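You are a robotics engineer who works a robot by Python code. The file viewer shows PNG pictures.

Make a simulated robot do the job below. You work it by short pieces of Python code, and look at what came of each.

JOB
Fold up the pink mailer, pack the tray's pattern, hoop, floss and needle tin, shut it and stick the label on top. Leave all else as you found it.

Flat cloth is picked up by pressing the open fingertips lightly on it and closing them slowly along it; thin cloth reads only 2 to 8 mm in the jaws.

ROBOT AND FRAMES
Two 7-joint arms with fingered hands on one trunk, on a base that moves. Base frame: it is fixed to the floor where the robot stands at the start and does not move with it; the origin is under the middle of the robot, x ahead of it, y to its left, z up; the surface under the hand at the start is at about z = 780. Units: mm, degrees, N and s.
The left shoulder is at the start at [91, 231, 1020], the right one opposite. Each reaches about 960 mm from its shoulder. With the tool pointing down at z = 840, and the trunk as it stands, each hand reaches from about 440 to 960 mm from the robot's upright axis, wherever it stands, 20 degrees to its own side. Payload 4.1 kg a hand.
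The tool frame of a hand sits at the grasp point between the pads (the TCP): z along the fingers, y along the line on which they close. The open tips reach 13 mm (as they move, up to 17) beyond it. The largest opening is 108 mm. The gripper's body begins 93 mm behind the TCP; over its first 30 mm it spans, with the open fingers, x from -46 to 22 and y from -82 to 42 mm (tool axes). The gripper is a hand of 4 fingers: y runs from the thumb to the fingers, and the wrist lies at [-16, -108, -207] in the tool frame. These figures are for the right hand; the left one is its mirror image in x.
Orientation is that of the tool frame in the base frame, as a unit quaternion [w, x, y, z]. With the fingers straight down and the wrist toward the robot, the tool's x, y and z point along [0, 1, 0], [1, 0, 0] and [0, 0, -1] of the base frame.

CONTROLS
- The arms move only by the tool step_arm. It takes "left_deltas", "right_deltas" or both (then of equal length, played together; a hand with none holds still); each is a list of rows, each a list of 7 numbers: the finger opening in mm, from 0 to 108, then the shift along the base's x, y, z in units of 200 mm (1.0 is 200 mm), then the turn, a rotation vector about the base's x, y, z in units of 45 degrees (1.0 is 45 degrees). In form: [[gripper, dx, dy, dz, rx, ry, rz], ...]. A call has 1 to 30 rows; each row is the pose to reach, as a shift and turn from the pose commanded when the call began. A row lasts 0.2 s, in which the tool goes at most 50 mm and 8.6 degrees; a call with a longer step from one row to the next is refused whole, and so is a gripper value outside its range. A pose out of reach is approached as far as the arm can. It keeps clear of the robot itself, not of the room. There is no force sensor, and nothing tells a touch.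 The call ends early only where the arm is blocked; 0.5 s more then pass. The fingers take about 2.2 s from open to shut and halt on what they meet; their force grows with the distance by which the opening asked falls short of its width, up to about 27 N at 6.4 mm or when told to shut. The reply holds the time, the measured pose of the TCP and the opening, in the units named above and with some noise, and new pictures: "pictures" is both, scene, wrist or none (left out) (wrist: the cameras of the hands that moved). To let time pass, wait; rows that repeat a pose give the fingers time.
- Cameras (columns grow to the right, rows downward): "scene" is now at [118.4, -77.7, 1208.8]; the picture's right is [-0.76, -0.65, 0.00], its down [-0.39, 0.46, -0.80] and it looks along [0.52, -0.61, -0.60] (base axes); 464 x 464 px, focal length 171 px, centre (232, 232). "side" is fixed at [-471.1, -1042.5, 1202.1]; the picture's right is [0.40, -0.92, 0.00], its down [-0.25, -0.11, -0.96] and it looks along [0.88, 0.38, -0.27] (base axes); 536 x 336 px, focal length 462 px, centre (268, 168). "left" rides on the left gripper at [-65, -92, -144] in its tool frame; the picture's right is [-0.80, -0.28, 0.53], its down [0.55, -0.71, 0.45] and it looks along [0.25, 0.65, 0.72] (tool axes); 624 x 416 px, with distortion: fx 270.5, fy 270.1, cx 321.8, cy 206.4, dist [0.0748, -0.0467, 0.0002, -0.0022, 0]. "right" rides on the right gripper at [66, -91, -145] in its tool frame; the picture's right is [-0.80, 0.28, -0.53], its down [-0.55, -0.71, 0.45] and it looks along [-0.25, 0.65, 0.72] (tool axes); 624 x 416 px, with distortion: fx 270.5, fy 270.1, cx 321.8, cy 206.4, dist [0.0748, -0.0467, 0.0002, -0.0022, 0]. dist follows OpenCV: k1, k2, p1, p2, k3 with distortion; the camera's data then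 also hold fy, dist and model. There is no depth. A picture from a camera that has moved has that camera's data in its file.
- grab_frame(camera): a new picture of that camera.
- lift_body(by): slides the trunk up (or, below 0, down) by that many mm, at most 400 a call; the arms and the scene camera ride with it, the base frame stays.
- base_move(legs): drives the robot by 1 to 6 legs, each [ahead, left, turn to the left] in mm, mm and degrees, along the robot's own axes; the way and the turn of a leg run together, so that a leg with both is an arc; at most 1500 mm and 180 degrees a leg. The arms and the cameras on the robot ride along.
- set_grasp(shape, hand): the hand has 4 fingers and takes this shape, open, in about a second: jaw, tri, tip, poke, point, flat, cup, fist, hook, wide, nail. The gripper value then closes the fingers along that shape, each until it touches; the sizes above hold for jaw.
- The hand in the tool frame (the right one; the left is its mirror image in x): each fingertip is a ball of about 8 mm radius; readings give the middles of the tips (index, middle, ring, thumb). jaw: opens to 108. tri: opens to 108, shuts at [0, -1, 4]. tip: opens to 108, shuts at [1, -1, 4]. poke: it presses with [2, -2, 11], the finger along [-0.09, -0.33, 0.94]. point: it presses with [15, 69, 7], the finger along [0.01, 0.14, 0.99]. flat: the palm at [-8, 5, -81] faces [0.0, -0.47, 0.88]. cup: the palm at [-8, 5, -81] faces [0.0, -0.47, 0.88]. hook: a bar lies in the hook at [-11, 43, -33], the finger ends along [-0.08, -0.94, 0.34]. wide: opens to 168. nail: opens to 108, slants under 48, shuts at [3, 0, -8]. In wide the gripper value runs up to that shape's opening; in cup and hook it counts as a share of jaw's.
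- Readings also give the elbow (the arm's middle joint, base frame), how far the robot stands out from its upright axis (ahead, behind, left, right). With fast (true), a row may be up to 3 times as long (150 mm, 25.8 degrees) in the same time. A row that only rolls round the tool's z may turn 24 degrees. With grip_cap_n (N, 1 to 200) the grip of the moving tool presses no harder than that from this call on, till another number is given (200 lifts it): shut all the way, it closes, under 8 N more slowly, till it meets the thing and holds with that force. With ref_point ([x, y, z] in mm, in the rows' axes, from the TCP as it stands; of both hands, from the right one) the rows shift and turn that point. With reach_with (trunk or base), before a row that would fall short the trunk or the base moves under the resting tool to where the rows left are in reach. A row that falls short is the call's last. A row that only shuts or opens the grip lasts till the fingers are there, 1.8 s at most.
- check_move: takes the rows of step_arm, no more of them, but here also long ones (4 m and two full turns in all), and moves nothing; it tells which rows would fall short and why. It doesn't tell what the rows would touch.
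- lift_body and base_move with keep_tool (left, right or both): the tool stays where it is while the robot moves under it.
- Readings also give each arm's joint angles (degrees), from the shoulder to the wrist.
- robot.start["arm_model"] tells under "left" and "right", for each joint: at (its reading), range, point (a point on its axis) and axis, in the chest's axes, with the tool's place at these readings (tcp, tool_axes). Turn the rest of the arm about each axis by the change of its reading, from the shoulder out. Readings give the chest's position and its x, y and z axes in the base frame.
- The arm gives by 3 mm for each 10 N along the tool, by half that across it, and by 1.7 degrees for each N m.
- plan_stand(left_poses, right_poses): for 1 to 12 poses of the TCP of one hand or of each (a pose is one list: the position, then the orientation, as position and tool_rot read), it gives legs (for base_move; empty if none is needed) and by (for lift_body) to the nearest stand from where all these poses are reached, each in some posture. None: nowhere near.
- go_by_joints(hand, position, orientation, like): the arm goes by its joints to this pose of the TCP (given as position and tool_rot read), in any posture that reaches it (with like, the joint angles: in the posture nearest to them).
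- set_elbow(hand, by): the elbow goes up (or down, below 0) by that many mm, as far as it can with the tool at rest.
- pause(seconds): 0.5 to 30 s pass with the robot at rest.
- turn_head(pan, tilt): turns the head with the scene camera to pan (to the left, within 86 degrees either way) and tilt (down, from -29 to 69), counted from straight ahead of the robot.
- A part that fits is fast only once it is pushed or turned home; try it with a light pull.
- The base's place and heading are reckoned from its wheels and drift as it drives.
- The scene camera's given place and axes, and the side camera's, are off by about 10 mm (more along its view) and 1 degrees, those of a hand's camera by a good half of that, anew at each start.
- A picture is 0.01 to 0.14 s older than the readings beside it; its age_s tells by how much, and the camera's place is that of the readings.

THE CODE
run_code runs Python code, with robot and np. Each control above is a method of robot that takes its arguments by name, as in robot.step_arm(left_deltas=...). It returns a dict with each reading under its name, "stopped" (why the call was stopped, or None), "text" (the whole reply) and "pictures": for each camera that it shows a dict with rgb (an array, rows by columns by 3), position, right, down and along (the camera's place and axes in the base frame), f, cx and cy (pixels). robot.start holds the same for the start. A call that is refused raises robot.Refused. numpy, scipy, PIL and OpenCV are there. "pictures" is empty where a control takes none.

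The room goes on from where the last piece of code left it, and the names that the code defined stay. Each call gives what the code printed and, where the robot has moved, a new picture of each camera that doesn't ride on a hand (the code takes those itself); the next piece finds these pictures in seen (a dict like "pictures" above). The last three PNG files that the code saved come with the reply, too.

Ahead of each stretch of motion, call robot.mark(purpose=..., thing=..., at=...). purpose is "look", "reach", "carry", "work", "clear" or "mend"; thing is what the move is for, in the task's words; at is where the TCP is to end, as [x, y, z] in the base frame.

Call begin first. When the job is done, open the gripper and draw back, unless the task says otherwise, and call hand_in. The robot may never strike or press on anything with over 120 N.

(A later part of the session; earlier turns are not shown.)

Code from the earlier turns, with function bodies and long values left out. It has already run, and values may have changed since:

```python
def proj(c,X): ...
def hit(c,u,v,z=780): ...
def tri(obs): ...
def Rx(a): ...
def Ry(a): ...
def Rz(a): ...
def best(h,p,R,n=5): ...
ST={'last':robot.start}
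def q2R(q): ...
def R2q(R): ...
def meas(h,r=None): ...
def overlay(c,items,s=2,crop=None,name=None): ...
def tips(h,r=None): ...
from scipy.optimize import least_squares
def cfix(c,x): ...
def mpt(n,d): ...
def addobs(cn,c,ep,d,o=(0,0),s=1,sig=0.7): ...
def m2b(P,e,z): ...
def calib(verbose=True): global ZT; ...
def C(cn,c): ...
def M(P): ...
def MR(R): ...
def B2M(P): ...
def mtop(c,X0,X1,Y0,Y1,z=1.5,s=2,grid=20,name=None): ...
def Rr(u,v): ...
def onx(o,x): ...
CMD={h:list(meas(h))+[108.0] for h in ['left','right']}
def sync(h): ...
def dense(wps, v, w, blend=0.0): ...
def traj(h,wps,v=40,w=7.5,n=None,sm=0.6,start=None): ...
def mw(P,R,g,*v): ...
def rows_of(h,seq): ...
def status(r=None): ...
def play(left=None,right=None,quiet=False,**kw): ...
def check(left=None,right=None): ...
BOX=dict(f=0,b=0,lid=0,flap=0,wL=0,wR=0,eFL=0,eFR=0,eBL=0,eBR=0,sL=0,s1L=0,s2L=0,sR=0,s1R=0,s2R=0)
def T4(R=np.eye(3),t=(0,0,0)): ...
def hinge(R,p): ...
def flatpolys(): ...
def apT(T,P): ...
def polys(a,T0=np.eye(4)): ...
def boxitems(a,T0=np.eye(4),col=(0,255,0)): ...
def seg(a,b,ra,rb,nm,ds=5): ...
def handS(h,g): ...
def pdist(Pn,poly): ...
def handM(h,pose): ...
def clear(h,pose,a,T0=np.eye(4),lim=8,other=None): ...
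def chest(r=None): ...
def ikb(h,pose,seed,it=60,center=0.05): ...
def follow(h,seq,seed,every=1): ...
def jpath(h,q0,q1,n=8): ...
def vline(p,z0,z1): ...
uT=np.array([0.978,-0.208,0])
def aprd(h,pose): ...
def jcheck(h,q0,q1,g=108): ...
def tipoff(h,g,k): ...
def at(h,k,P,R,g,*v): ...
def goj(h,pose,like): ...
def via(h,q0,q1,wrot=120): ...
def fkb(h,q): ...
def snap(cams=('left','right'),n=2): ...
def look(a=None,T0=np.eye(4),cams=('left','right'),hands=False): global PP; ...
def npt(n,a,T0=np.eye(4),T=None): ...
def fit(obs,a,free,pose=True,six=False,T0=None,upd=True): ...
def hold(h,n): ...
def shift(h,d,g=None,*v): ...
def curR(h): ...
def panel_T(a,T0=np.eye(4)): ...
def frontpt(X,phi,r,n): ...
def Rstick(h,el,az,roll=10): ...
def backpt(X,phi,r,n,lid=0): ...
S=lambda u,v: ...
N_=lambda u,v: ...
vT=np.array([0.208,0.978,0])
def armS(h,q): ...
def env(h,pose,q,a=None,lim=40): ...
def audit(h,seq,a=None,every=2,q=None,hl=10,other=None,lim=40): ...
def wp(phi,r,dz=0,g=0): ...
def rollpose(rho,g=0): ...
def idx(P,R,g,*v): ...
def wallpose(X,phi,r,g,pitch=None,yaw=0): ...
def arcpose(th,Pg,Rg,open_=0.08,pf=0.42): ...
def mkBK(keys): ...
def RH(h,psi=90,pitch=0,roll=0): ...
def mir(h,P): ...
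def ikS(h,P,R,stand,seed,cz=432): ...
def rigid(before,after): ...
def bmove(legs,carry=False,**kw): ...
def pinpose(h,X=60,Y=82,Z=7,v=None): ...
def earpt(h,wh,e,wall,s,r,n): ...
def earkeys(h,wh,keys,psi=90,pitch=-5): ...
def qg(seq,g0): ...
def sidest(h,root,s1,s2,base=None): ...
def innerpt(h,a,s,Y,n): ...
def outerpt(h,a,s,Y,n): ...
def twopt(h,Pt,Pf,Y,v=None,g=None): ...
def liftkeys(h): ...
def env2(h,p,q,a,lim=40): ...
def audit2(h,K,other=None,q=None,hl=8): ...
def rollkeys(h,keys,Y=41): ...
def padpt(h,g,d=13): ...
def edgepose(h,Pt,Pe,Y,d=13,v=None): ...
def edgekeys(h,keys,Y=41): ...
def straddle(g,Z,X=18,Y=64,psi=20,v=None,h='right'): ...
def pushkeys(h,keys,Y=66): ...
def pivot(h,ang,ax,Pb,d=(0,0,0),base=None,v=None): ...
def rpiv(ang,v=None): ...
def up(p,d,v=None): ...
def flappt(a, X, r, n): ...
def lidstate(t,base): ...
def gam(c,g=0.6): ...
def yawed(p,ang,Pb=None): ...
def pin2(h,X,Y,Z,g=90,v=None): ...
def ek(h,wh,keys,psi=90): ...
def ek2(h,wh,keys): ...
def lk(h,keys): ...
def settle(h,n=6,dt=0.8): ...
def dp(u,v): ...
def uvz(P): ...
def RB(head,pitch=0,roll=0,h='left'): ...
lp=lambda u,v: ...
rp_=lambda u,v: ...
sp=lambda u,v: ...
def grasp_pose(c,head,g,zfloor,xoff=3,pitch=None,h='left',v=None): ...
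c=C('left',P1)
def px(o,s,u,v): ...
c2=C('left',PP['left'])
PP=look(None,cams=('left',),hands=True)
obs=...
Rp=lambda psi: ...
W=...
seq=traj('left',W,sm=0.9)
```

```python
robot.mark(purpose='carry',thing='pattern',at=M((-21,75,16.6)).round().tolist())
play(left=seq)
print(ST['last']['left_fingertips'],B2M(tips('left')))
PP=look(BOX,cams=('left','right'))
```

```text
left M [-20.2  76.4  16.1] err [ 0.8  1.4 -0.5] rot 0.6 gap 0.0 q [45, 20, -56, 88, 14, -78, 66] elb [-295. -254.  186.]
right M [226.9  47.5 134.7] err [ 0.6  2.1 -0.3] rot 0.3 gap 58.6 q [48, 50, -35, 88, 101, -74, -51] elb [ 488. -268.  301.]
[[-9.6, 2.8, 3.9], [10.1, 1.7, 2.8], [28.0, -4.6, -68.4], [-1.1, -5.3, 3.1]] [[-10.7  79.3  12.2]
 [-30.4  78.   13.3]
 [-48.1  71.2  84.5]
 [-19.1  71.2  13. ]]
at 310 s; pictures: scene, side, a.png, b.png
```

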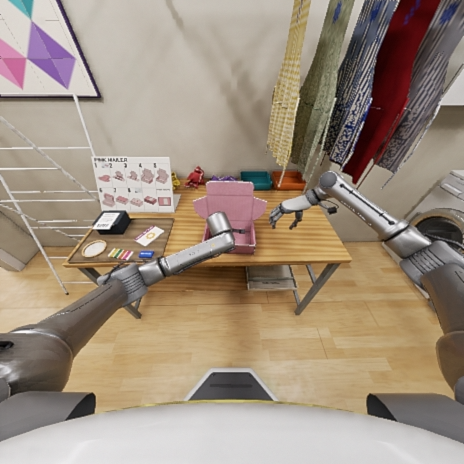

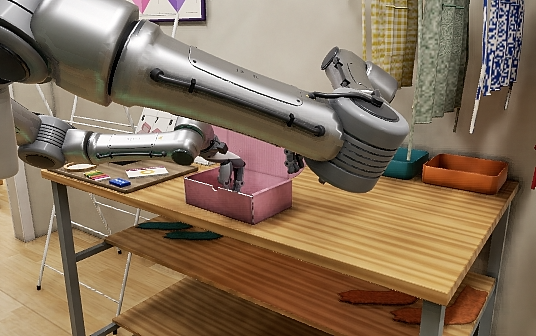

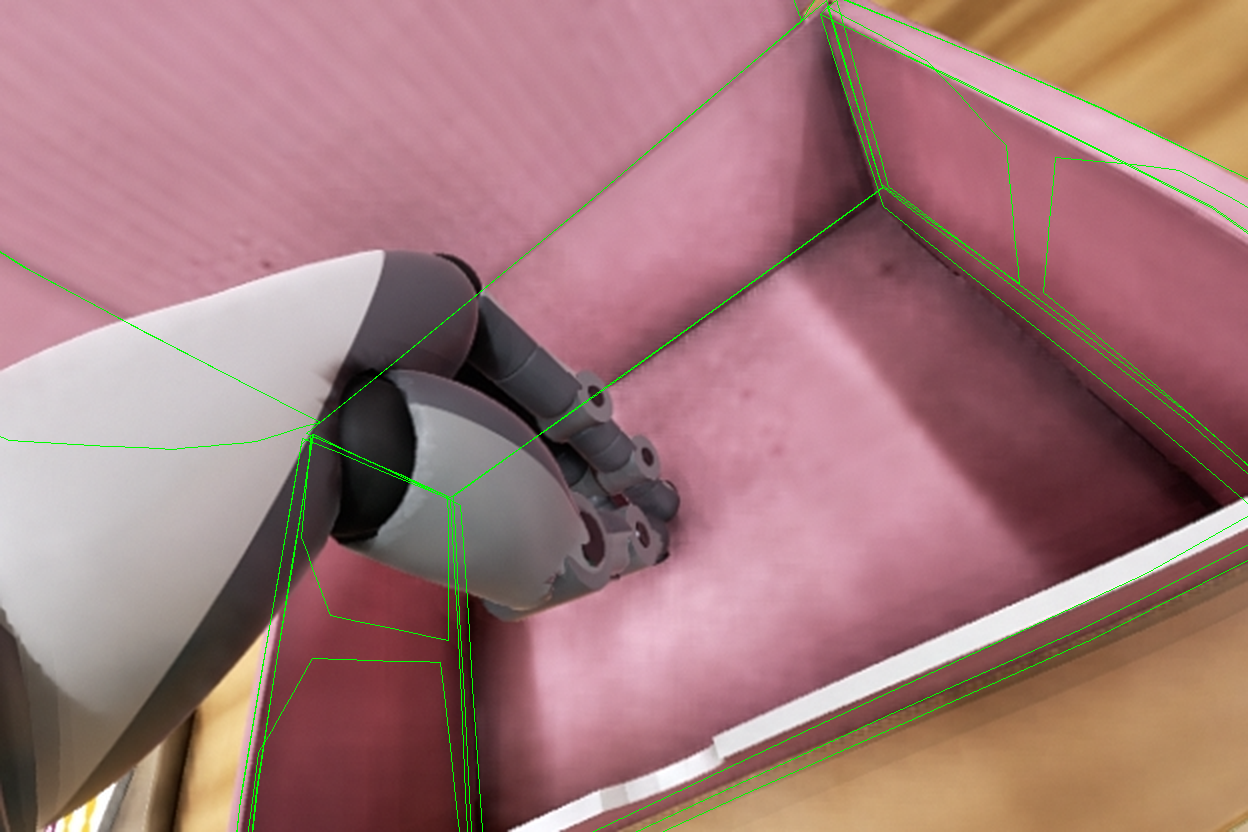

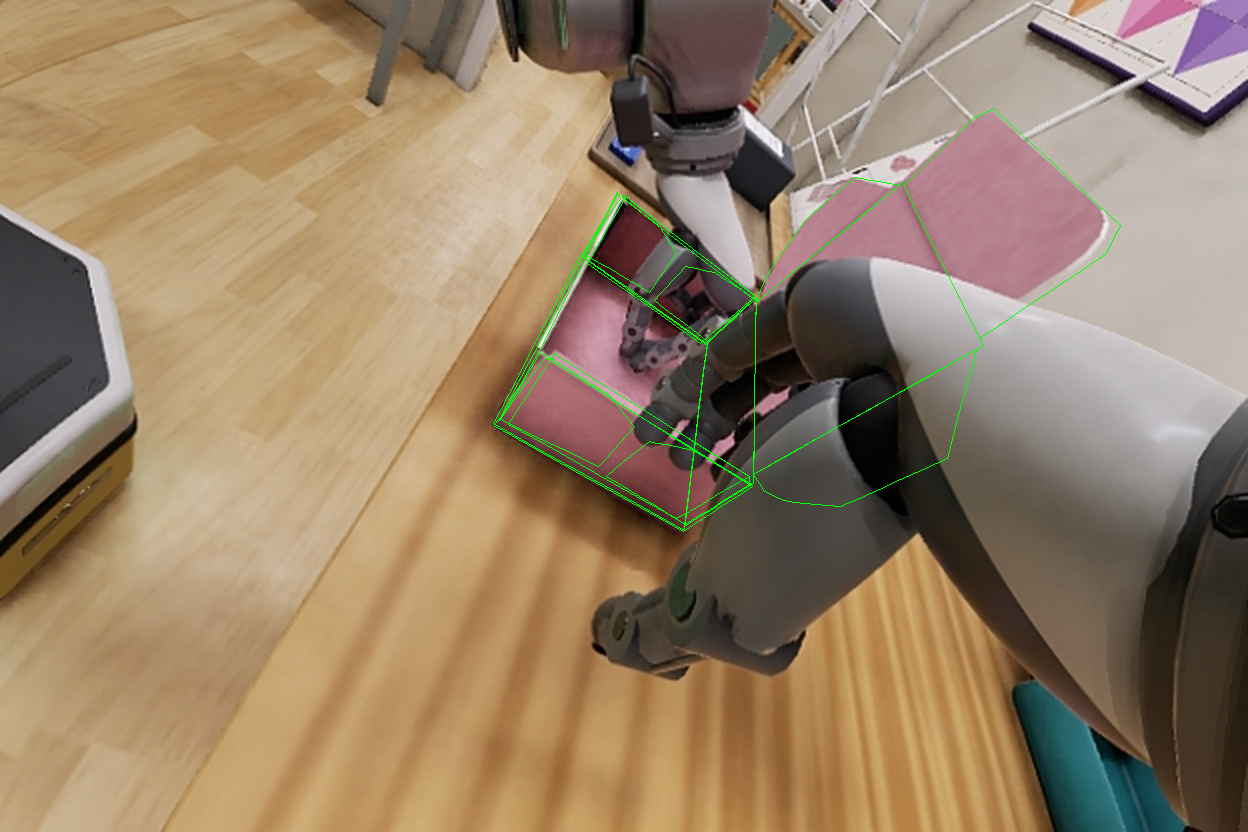

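```python
PP=snap(['left','right','scene','side'],4)
overlay(C('scene',PP['scene']),[],10,(60,190,185,280),'a.png')
overlay(C('side',PP['side']),[],8,(40,115,220,205),'b.png')
```

```text
at 310 s; pictures: a.png, b.png
```

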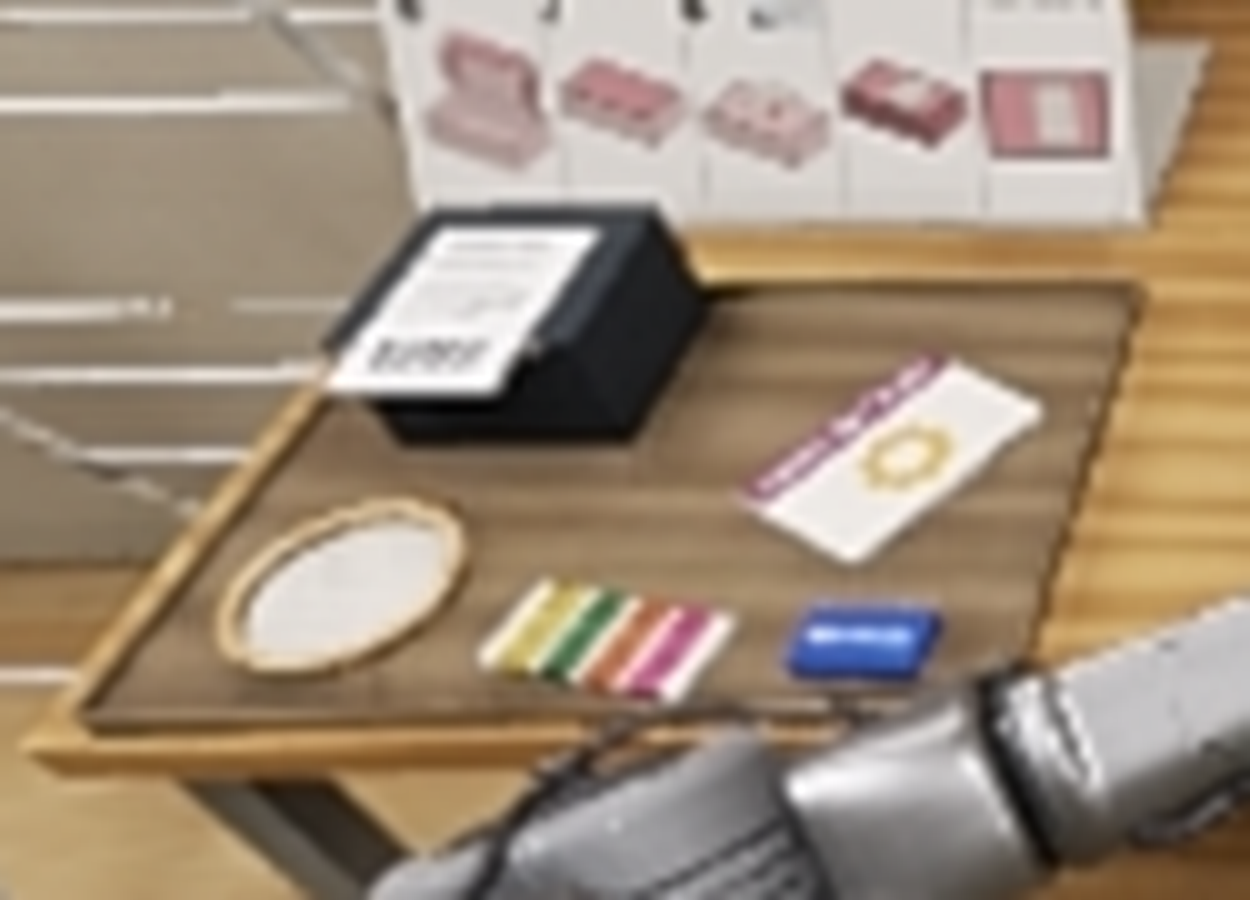

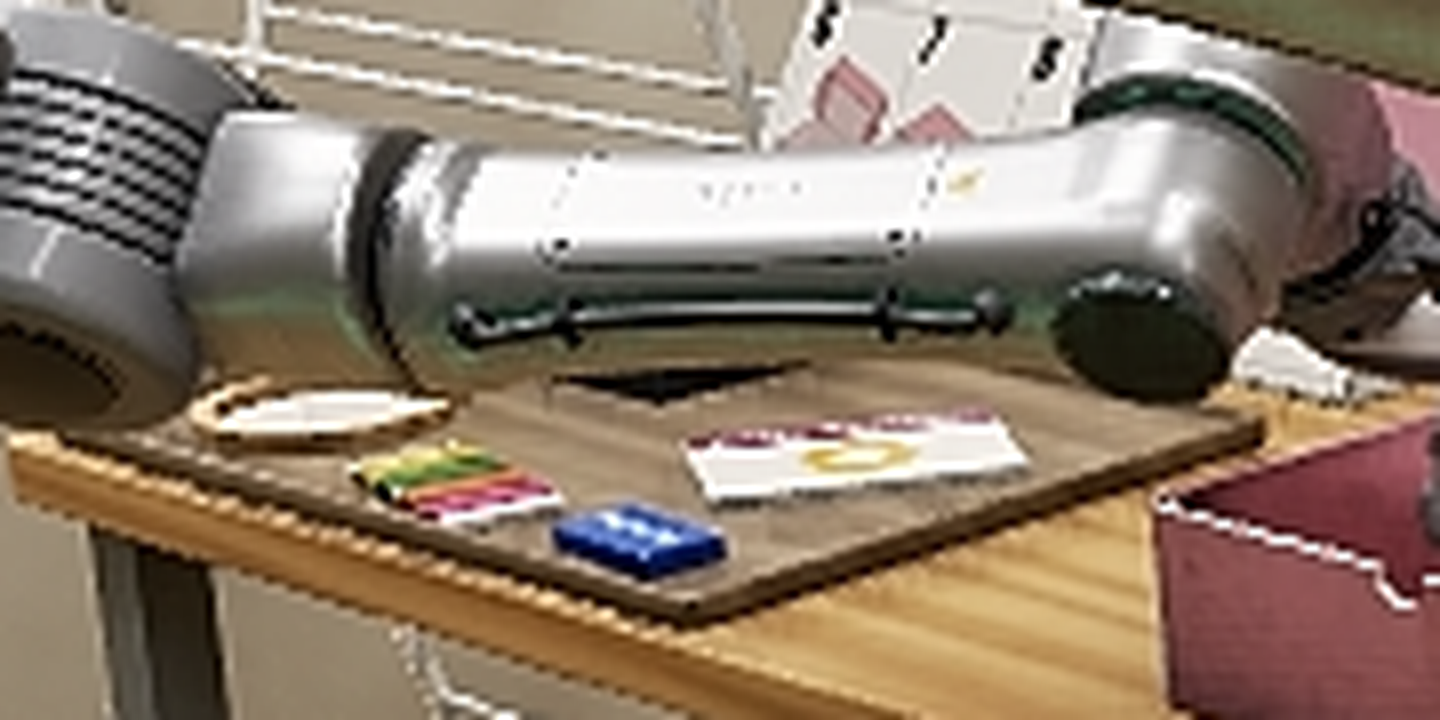

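```python
overlay(c,[],10,(305,90,405,160),'a.png')
overlay(c2,[],8,(510,290,624,416),'b.png')
overlay(C('side',PP['side']),[],16,(105,155,205,200),'c.png')
```

```text
at 310 s; pictures: a.png, b.png, c.png
```

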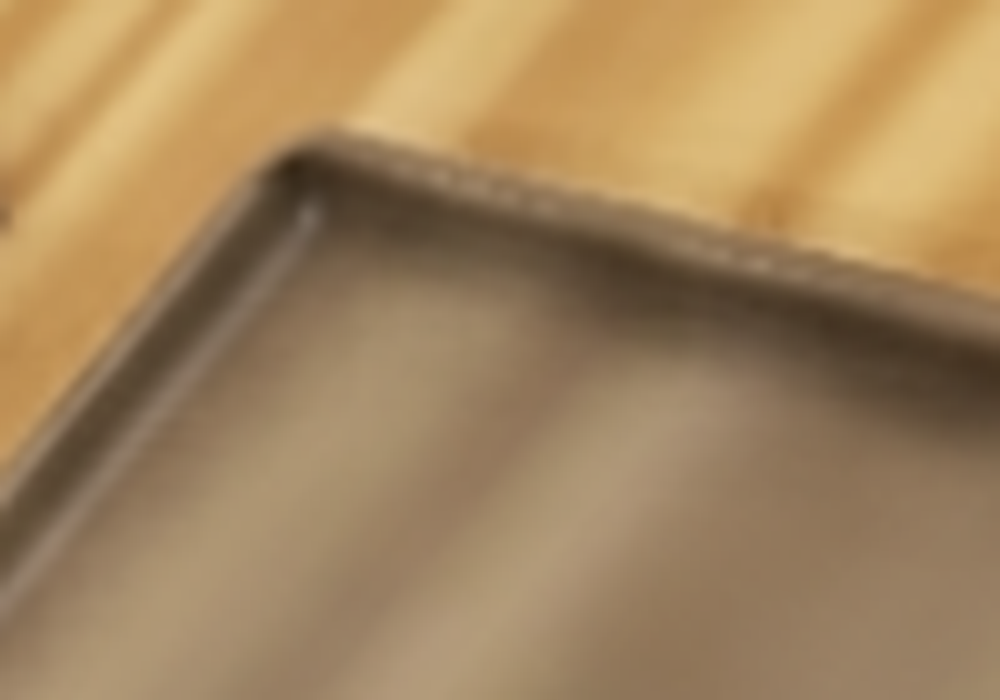

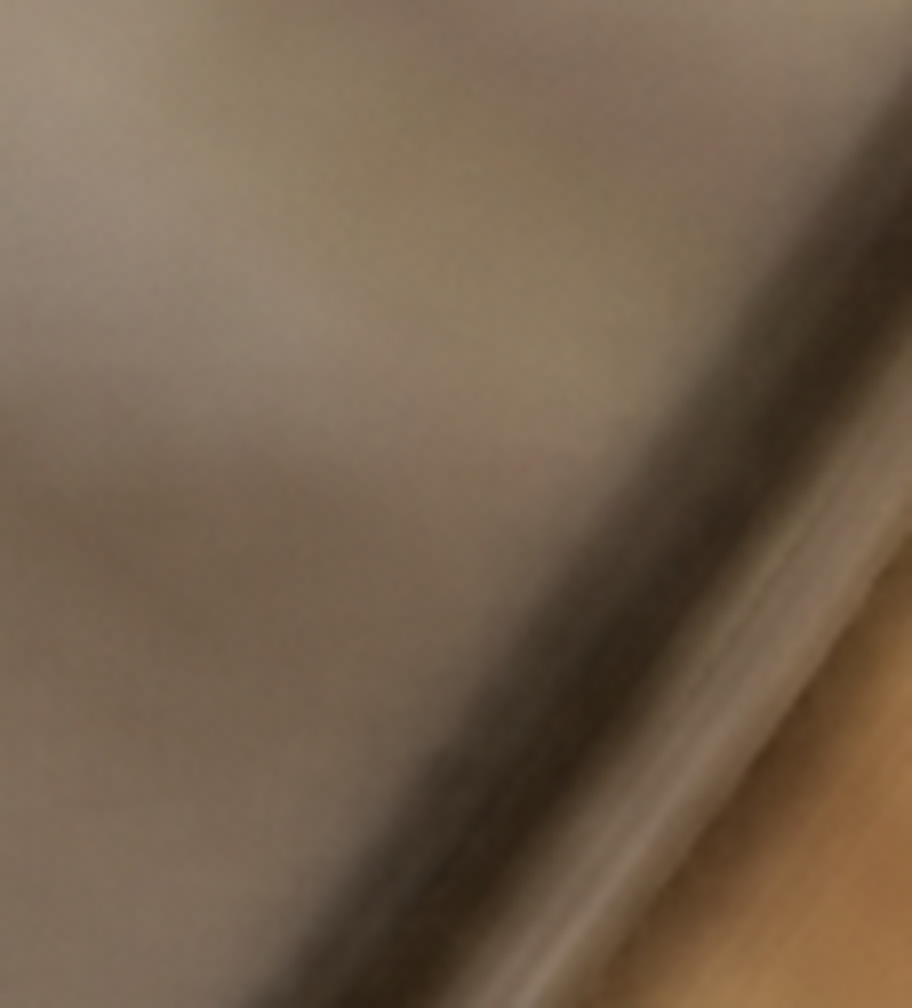

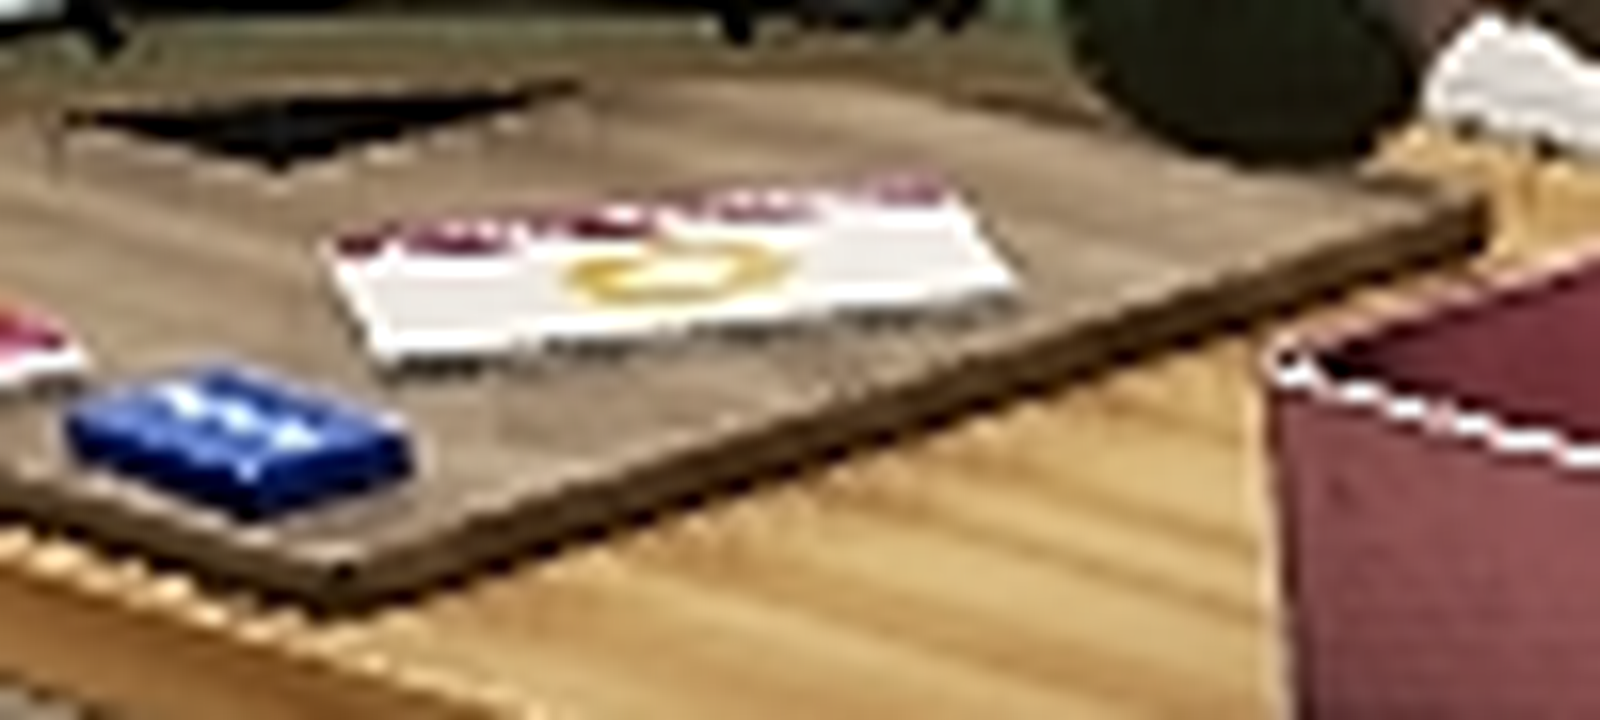

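```python
# inner bottom corner of the tray
Pb=hit(c,305+322/10,90+215/10,786); print('inner corner',Pb,Pb@uT if len(uT)==3 else Pb[:2]@uT)
for hh in (3,4,6,8,10,12): print(hh,(proj(c,Pb+[0,0,hh])-[305,90])*10)
cs=C('side',PP['side'])
Pc=hit(cs,105+345/16,155+612/16,780.5); print('outer front right corner',Pc)
for hh in (6,8,10,12): print(hh,(proj(cs,Pc+[0,0,hh])-[105,155])*16)
U=lambda P:np.array([P[:2]@uT[:2],P[:2]@vT[:2],P[2]])
for z in (790,792,794):
    print(z,[U(hit(c2,510+u/8,290+v/8,z)).round(1) for u,v in [(445,1000),(590,1000),(905,335),(905,530)]],[U(hit(c,305+u/10,90+v/10,z)).round(1) for u,v in [(335,128),(995,298),(995,345),(300,155)]])
cS=C('scene',PP['scene'])
Q=[hit(cS,60+u/10,190+v/10,792) for u,v in [(735,497),(948,352),(1048,410),(850,567)]]
print(Q,np.mean(Q,0),U(np.mean(Q,0)))
Q2=[hit(cs,105+u/16,155+v/16,792) for u,v in [(322,243),(945,178),(1015,285),(383,360)]]
print(Q2,np.mean(Q2,0))
print('tin',hit(cS,60+86.5,190+63.2,798))
```

```text
inner corner [ 751.2 -259.1  786. ] 788.5138204094875
3 [307.3 193.7]
4 [302.4 186.7]
6 [292.6 172.4]
8 [282.6 158. ]
10 [272.5 143.4]
12 [262.3 128.7]
outer front right corner [ 488.3 -200.1  780.5]
6 [342.  578.9]
8 [341.  567.9]
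10 [340. 557.]
12 [339. 546.]
790 [array([701.3, -97.6, 790. ]), array([ 705.4, -101.9,  790. ]), array([740.3, -97.6, 790. ]), array([ 732.2, -101.7,  790. ])] [array([ 790.7, -104.5,  790. ]), array([ 702.6, -104.3,  790. ]), array([ 699.3, -100.3,  790. ]), array([ 792.5, -100.5,  790. ])]
792 [array([701.3, -97.4, 792. ]), array([ 705.4, -101.7,  792. ]), array([739.8, -97.4, 792. ]), array([ 731.8, -101.4,  792. ])] [array([ 787.7, -103.2,  792. ]), array([ 700.7, -103. ,  792. ]), array([697.5, -99.1, 792. ]), array([789.5, -99.3, 792. ])]
794 [array([701.3, -97.2, 794. ]), array([ 705.4, -101.4,  794. ]), array([739.4, -97.1, 794. ]), array([ 731.5, -101.2,  794. ])] [array([ 784.6, -101.9,  794. ]), array([ 698.8, -101.7,  794. ]), array([695.6, -97.8, 794. ]), array([786.5, -98. , 794. ])]
[array([635.4, -74.3, 792. ]), array([ 719.3, -168.2,  792. ]), array([ 661.8, -221.2,  792. ]), array([ 575.5, -133.8,  792. ])] [ 648.  -149.4  792. ] [664.8 -11.3 792. ]
[array([636.6, -72.1, 792. ]), array([ 723.4, -157.4,  792. ]), array([ 666. , -214.7,  792. ]), array([ 579.2, -134.5,  792. ])] [ 651.3 -144.7  792. ]
tin [ 528.2 -147.2  798. ]
at 310 s; pictures: none, as the robot has not moved
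```

```python
robot.mark(purpose='mend',thing='pattern',at=[652,-148,809])
R=RB(44,0.6)
W=[mw((-24,72,70),Rp(0),96,32),mw((-45,64,108),Rp(0),96,36),mw((-200,62,112),Rp(-18),96,46),mw((-350,95,85),Rp(-48),96,44),(np.array([651.0,-148.5,830]),R,96,30),(np.array([651.5,-148.5,809]),R,96,14)]
seq=[(p,R_,96) for p,R_,g in traj('left',W,sm=0.8)]
print(len(seq))
audit2('left',[(s,BOX) for s in seq[::3]+[seq[-1]]],other=CMD['right'],hl=12)
play(left=seq)
PP=look(None,cams=('left',),hands=True); print(ST['last']['left_fingertips'],tips('left'))
```

```text
23
[-21.  75.  19.] 96 [46, 20, -58, 88, 15, -77, 67]  {'tbl/index': 7} {'floor/index': 5.2, 'floor/middle': 5.5, 'floor/ring': 9.5, 'floor/thumb': 5.8, 'f/thumb': 9.6, 'b/index': 10.7, 'b/middle': 9.4, 'b/ring': 8.4}
[-22.  74.  36.] 96 [47, 22, -58, 90, 17, -79, 68]  {} {'f/thumb': 10.1, 'b/middle': 10.8, 'b/ring': 9.7}
[-23.  73.  54.] 96 [49, 23, -59, 92, 19, -81, 69]  {} {'f/thumb': 10.6, 'b/ring': 11.2, 'lid/ring': 11.3}
[-34.  69.  82.] 96 [51, 27, -60, 97, 22, -83, 71]  {} {'f/thumb': 10.3}
[-136.   63.  110.] 96 [49, 38, -57, 106, 26, -88, 77]  {} {}
[-258.   75.  101.] 96 [47, 47, -55, 103, 27, -89, 88]  {} {}
[-360.   98.   76.] 96 [47, 49, -55, 91, 29, -89, 97]  {} {}
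[-401.  110.   35.] 96 [46, 47, -56, 80, 28, -85, 100]  {'tray/index': 1} {}
[-401.  111.   29.] 96 [46, 47, -57, 79, 28, -85, 101]  {'tray/index': -5, 'tbl/index': 16} {}
left M [-401.4  110.5   28.4] err [ 0.  -0.2 -0.2] rot 0.4 gap 97.4 q [38, 36, -36, 77, 13, -90, 87] elb [-410. -291.  209.]
right M [227.1  45.7 134.9] err [ 0.8  0.3 -0.1] rot 0.6 gap 58.6 q [48, 50, -35, 88, 101, -74, -51] elb [ 488. -268.  301.]
[[-9.1, 55.4, 5.1], [8.6, 56.5, 4.2], [27.5, -6.9, -60.4], [6.7, -56.2, 2.4]] [[ 697.4 -116.4  804.5]
 [ 685.9 -103.   805.5]
 [ 626.8 -134.4  869.3]
 [ 606.3 -182.8  805.6]]
at 315 s; pictures: scene, side, a.png
```

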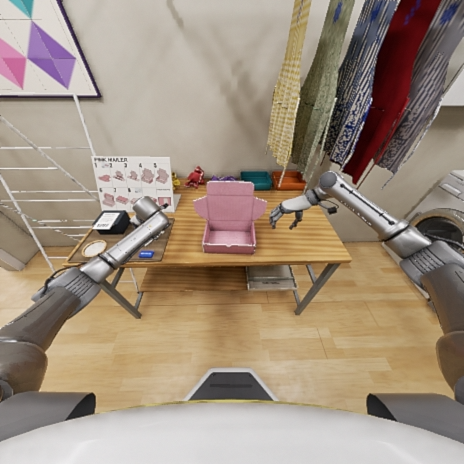

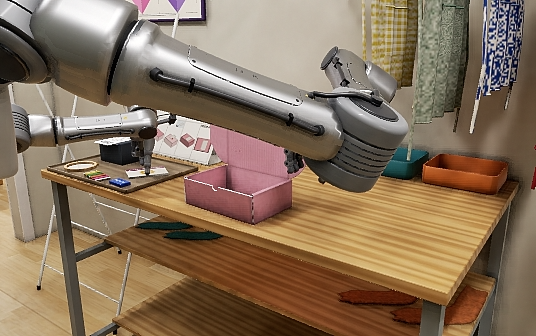

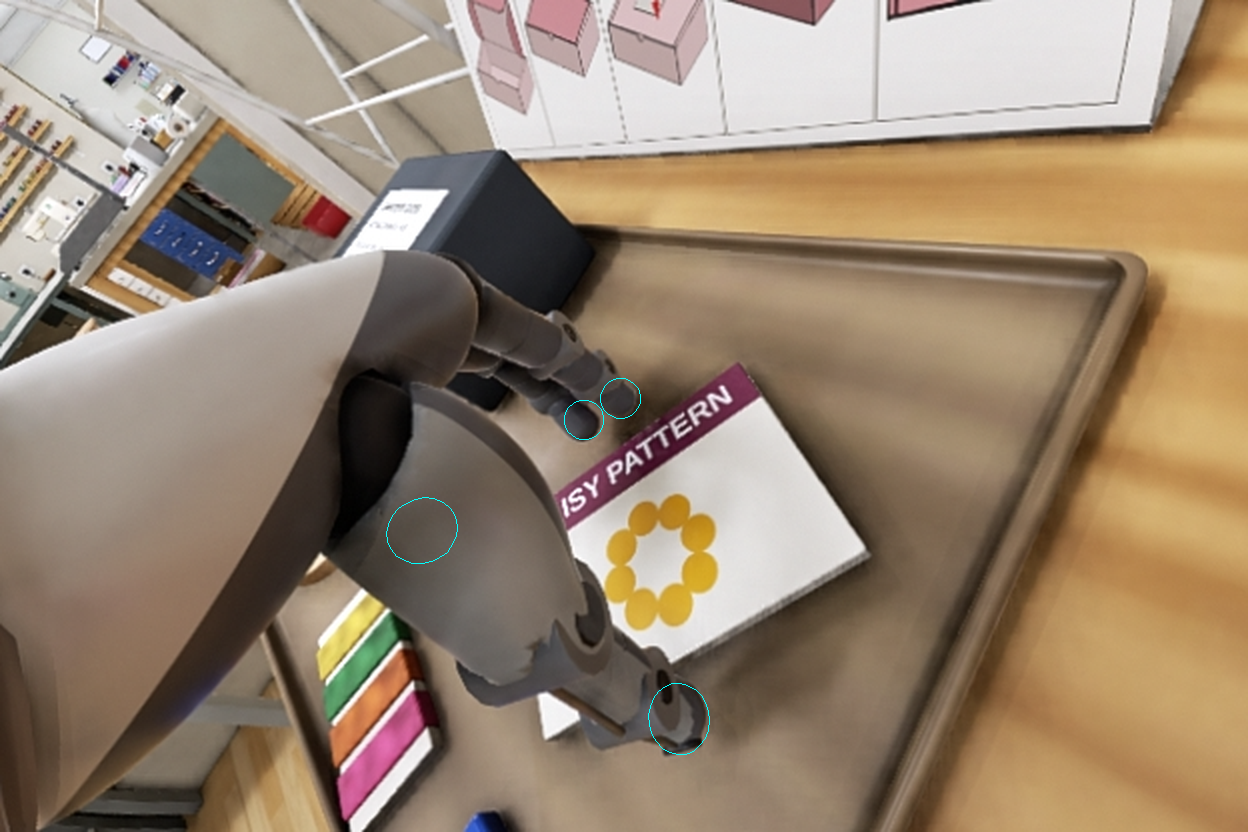

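```python
c3=C('left',PP['left'])
def rect3(c,pts,z):
    Q=[hit(c,u/2,v/2,z) for u,v in pts]
    d1,d2=Q[1]-Q[0],Q[2]-Q[0]
    print('sides',np.linalg.norm(d1).round(1),np.linalg.norm(d2).round(1),'headings',np.degrees(np.arctan2(d1[1],d1[0])).round(1),np.degrees(np.arctan2(d2[1],d2[0])).round(1),'centre',(Q[1]+Q[2])/2,uvz((Q[1]+Q[2])/2))
    return (Q[1]+Q[2])/2
pc=rect3(c3,[(866,551),(740,363),(543,739)],792)
for uv in [(1124,272),(1146,262),(872,828),(897,828),(1000,560),(1022,566)]: print(uvz(hit(c3,uv[0]/2,uv[1]/2,793.5)))
print(tri([(c,305+300/10,90+155/10),(c3,1122/2,262/2)]))
print(np.degrees(np.arctan2(uT[1],uT[0])))
```

```text
sides 83.3 119.3 headings 45.1 135.1 centre [ 651.  -143.5  792. ] [666.5  -4.9 792. ]
[790.9 -99.6 793.5]
[ 794.6 -103.2  793.5]
[638.2 -98.7 793.5]
[ 641.6 -102.9  793.5]
[ 705.5 -100.6  793.5]
[ 706.2 -104.9  793.5]
(array([ 755.8, -262.3,  791.2]), [array([-2. , -0.2]), array([1.7, 3.4])])
-12.006708309407466
at 315 s; pictures: none, as the robot has not moved
```

```python
def uv(u,v,z): return uT*u+vT*v+np.array([0,0,z]) if len(uT)==3 else np.r_[uT*u+vT*v,z]
robot.mark(purpose='mend',thing='pattern',at=uv(668,-75,797).round().tolist())
R=RB(45,0.8); zg=796.7
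pg=np.array([653.8,-146.3,zg])
play(left=traj('left',[(pg,R,96,8)]),quiet=True)
play(left=[(pg,R,0)],grip_cap_n=4,quiet=True); print(ST['last']['left_finger_gap'],ST['last']['left_fingertips'],tips('left'))
R2=RB(-12.5,0.8)
s1=traj('left',[(uv(668,-36,zg),R2,0)],sm=0.5)
s2=[(uv(668,v,zg+z),R2,g) for v,z,g in [(-36,6,0),(-39,13,0),(-57,14,0),(-73,12,0),(-75,6,0),(-75,3,0)]]
play(left=s1+s2,quiet=True); print(ST['last']['left_finger_gap'],ST['last']['left_fingertips'],tips('left'))
play(left=[(uv(668,-75,zg+3),R2,93),(uv(668,-75,zg+0.2),R2,93),(uv(668,-75,zg+0.2),R2,93)]); print(ST['last']['left_fingertips'],tips('left'))
PP=look(None,cams=('left',),hands=True)
overlay(C('side',PP['side']),[],12,(105,135,215,200),'b.png')
```

```text
84.5 [[-8.7, 50.5, 3.9], [9.2, 49.4, 3.9], [27.5, -6.9, -60.4], [6.8, -50.4, 3.3]] [[ 694.8 -116.4  794.8]
 [ 681.3 -104.6  794.8]
 [ 628.1 -132.6  858.2]
 [ 612.9 -177.2  793.8]]
80.9 [[-9.3, 48.7, 3.8], [9.2, 47.6, 3.8], [27.6, -6.4, -67.7], [5.6, -48.9, 2.2]] [[ 684.  -232.   800.5]
 [ 686.8 -213.6  800.5]
 [ 636.9 -184.1  871.2]
 [ 591.7 -197.1  800.7]]
left M [-336.1  112.9   16.6] err [0.2 0.2 0.1] rot 0.7 gap 92.2 q [36, 47, -44, 87, 33, -58, 46] elb [-470. -322.  234.]
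right M [227.   45.6 135. ] err [0.8 0.3 0. ] rot 0.6 gap 58.6 q [48, 50, -35, 88, 101, -74, -51] elb [ 489. -270.  300.]
[[-10.2, 53.7, 3.3], [9.3, 54.9, 3.6], [27.3, -8.5, -60.7], [6.4, -53.9, 2.9]] [[ 688.4 -233.6  794.2]
 [ 693.6 -214.8  793.9]
 [ 634.7 -183.8  857.6]
 [ 586.5 -195.1  793.6]]
at 322 s; pictures: scene, side, a.png, b.png
```

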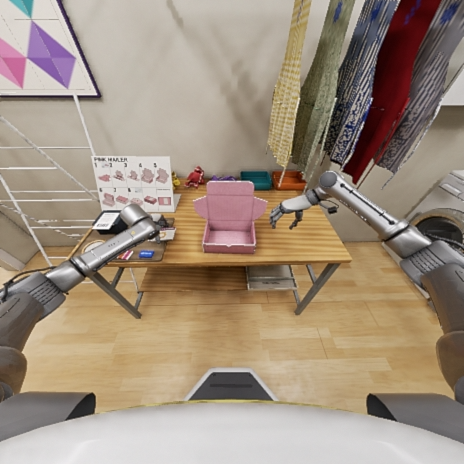

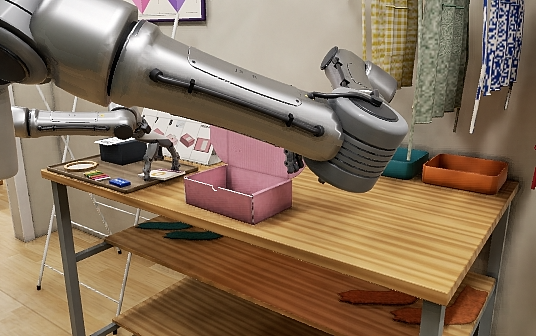

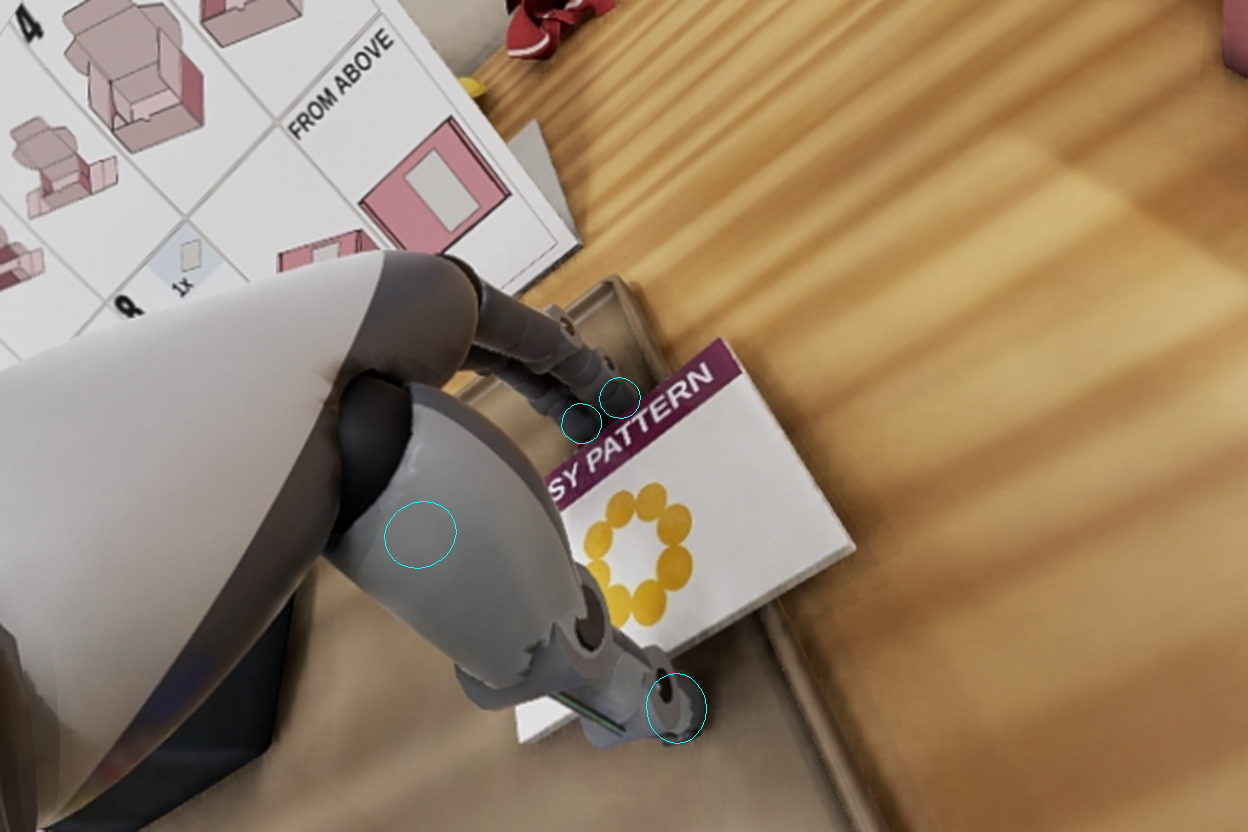

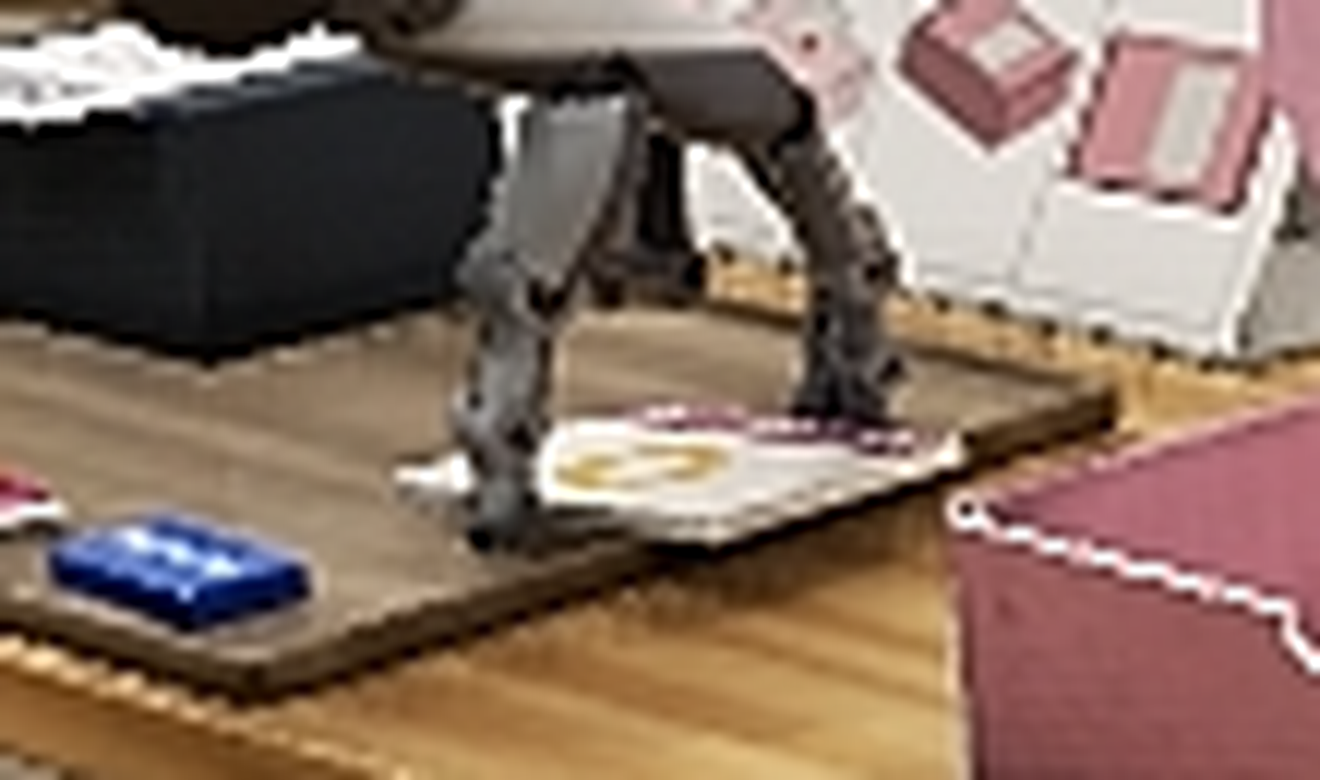

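```python
c4=C('left',PP['left'])
def fitrect(c,pts,L,W_,x0):
    # pts: near-right, far-right, near-left (2x pixels); returns pose
    loc=np.array([[L/2,-W_/2,0],[L/2,W_/2,0],[-L/2,-W_/2,0]])
    def T(x): return Rz(x[3])@Ry(x[4])@Rx(x[5])
    f=lambda x:np.r_[(proj(c,x[:3]+loc@T(x).T)-np.array(pts)/2).ravel(),x[5]*1.0]
    s=least_squares(f,x0); return s.x,s.x[:3]+loc@T(s.x).T,s.fun
print(fitrect(c3,[(866,551),(740,363),(543,739)],119.3,83.3,[651,-143,792,-45,0,0]))
print(fitrect(c4,[(852,546),(722,337),(519,742)],119.3,83.3,[640,-208,795,-102,0,0]))
```

```text
(array([ 651. , -143.5,  792. ,  -44.9,    0. ,   -0. ]), array([[ 663.9, -215.1,  792. ],
       [ 722.7, -156.1,  792. ],
       [ 579.4, -130.9,  792.1]]), array([ 0.,  0., -0.,  0.,  0., -0., -0.]))
(array([ 638.8, -209.6,  796.2, -102.7,   -5.2,    0.5]), array([[ 585. , -258.4,  801.2],
       [ 666.3, -276.7,  801.9],
       [ 611.2, -142.5,  790.5]]), array([-0.3, -0.2,  0.5, -0. ,  0. ,  0.2,  0.5]))
at 322 s; pictures: none, as the robot has not moved
```

```python
robot.mark(purpose='reach',thing='pattern',at=uv(668,-75,797).round().tolist())
p0=uv(668,-75,zg-0.2)
play(left=[(p0,R2,0)],grip_cap_n=6,quiet=True); print(ST['last']['left_finger_gap'],ST['last']['left_fingertips'],tips('left'))
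robot.mark(purpose='carry',thing='pattern',at=M((-21,75,17)).round().tolist())
play(left=[(p0+[0,0,z],R2,0) for z in (0,2,6,12,20)]); print(ST['last']['left_finger_gap'],ST['last']['left_fingertips'],tips('left'))
PP=look(None,cams=('left',),hands=True)
```

```text
83.8 [[-8.8, 48.1, 3.9], [9.7, 48.2, 4.0], [27.4, -6.4, -64.5], [5.8, -49.0, 2.6]] [[ 682.9 -231.3  795. ]
 [ 686.8 -213.2  794.9]
 [ 636.5 -184.3  862.9]
 [ 590.9 -196.9  795.5]]
left M [-336.4  111.9   36.9] err [-0.2 -0.8  0.8] rot 0.7 gap 82.3 q [36, 48, -43, 90, 34, -60, 46] elb [-478. -319.  242.]
right M [227.   45.6 135. ] err [0.8 0.3 0. ] rot 0.6 gap 58.6 q [48, 50, -35, 88, 101, -74, -51] elb [ 489. -270.  300.]
82.3 [[-9.5, 46.7, 3.9], [9.7, 48.2, 4.0], [26.9, -4.2, -70.5], [5.8, -49.0, 2.6]] [[ 680.8 -230.9  813.8]
 [ 686.2 -212.4  813.7]
 [ 637.9 -184.5  887.7]
 [ 590.3 -196.1  814.3]]
at 325 s; pictures: scene, side, a.png
```

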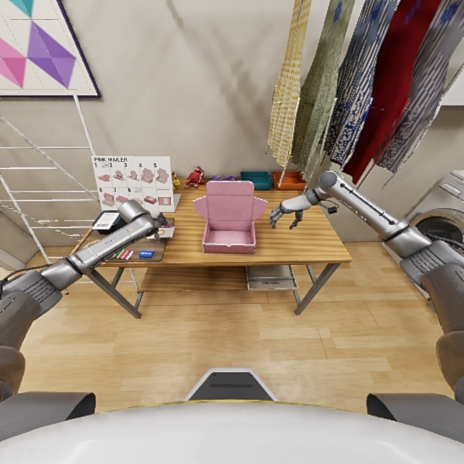

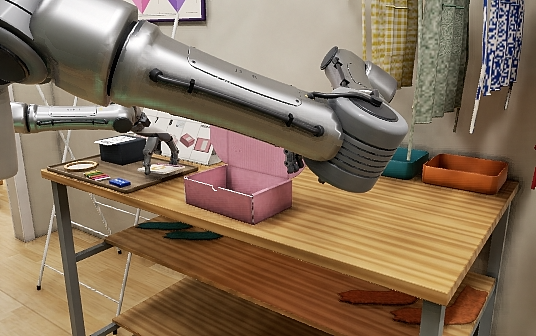

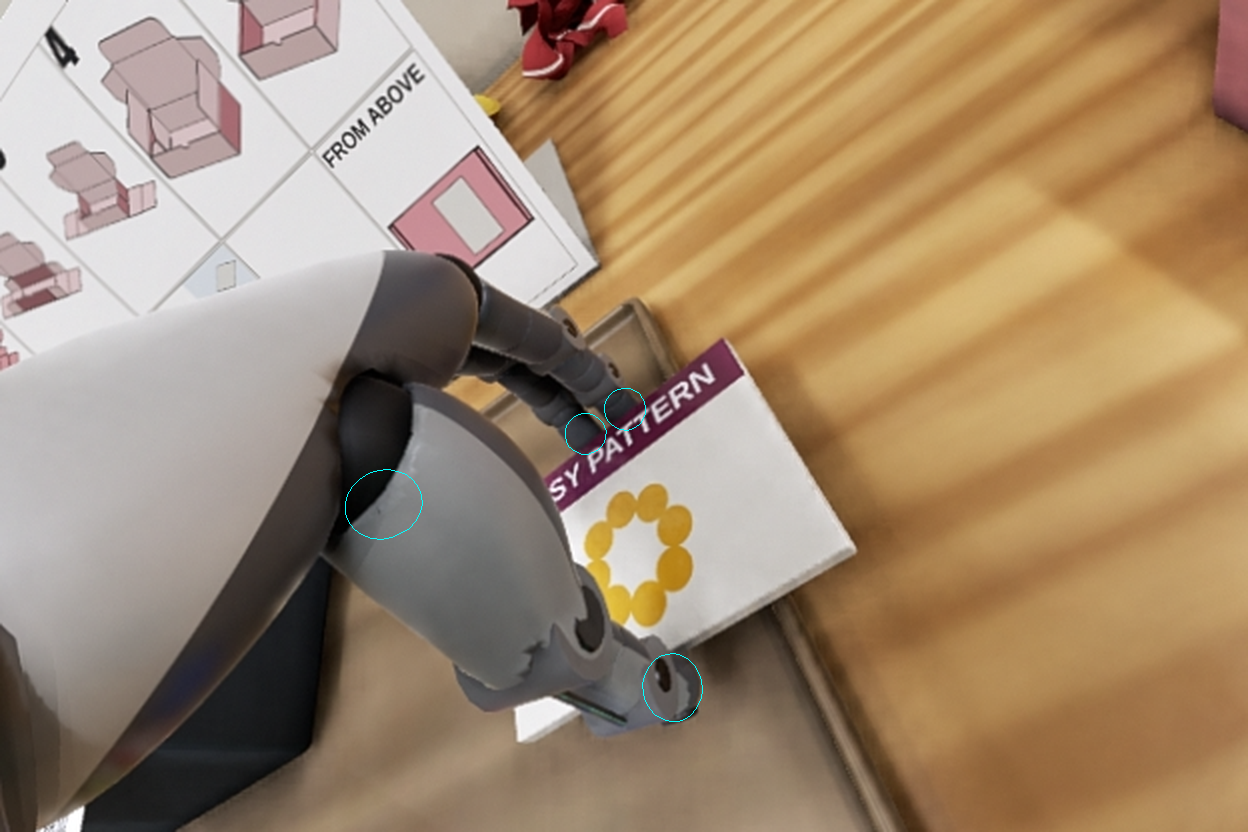

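```python
A0=PP['left']['rgb'].astype(float).mean(2)
r=robot.pause(seconds=1.5); ST['last']=r; print(r['left_finger_gap'],r['left_fingertips'])
PP=look(None,cams=('left',),hands=True)
A1=PP['left']['rgb'].astype(float).mean(2)
import cv2
for nm,(x0,y0,x1,y1) in dict(text=(325,175,375,215),flower=(312,238,352,315),corner=(400,255,424,280)).items():
    print(nm,cv2.phaseCorrelate(A0[y0:y1,x0:x1].copy(),A1[y0:y1,x0:x1].copy()))
```

```text
83.2 [[-9.5, 46.7, 3.9], [9.7, 48.2, 4.0], [26.9, -4.2, -70.5], [5.8, -49.0, 2.6]]
text ((0.01139561417327073, 0.053658346287964065), 0.9907413216605436)
flower ((0.09220064781818138, 0.04440110238731876), 1.0136463097350021)
corner ((0.2844459726309658, 0.6799408361680701), 0.9183105006788236)
at 326 s; pictures: scene, side, a.png
```

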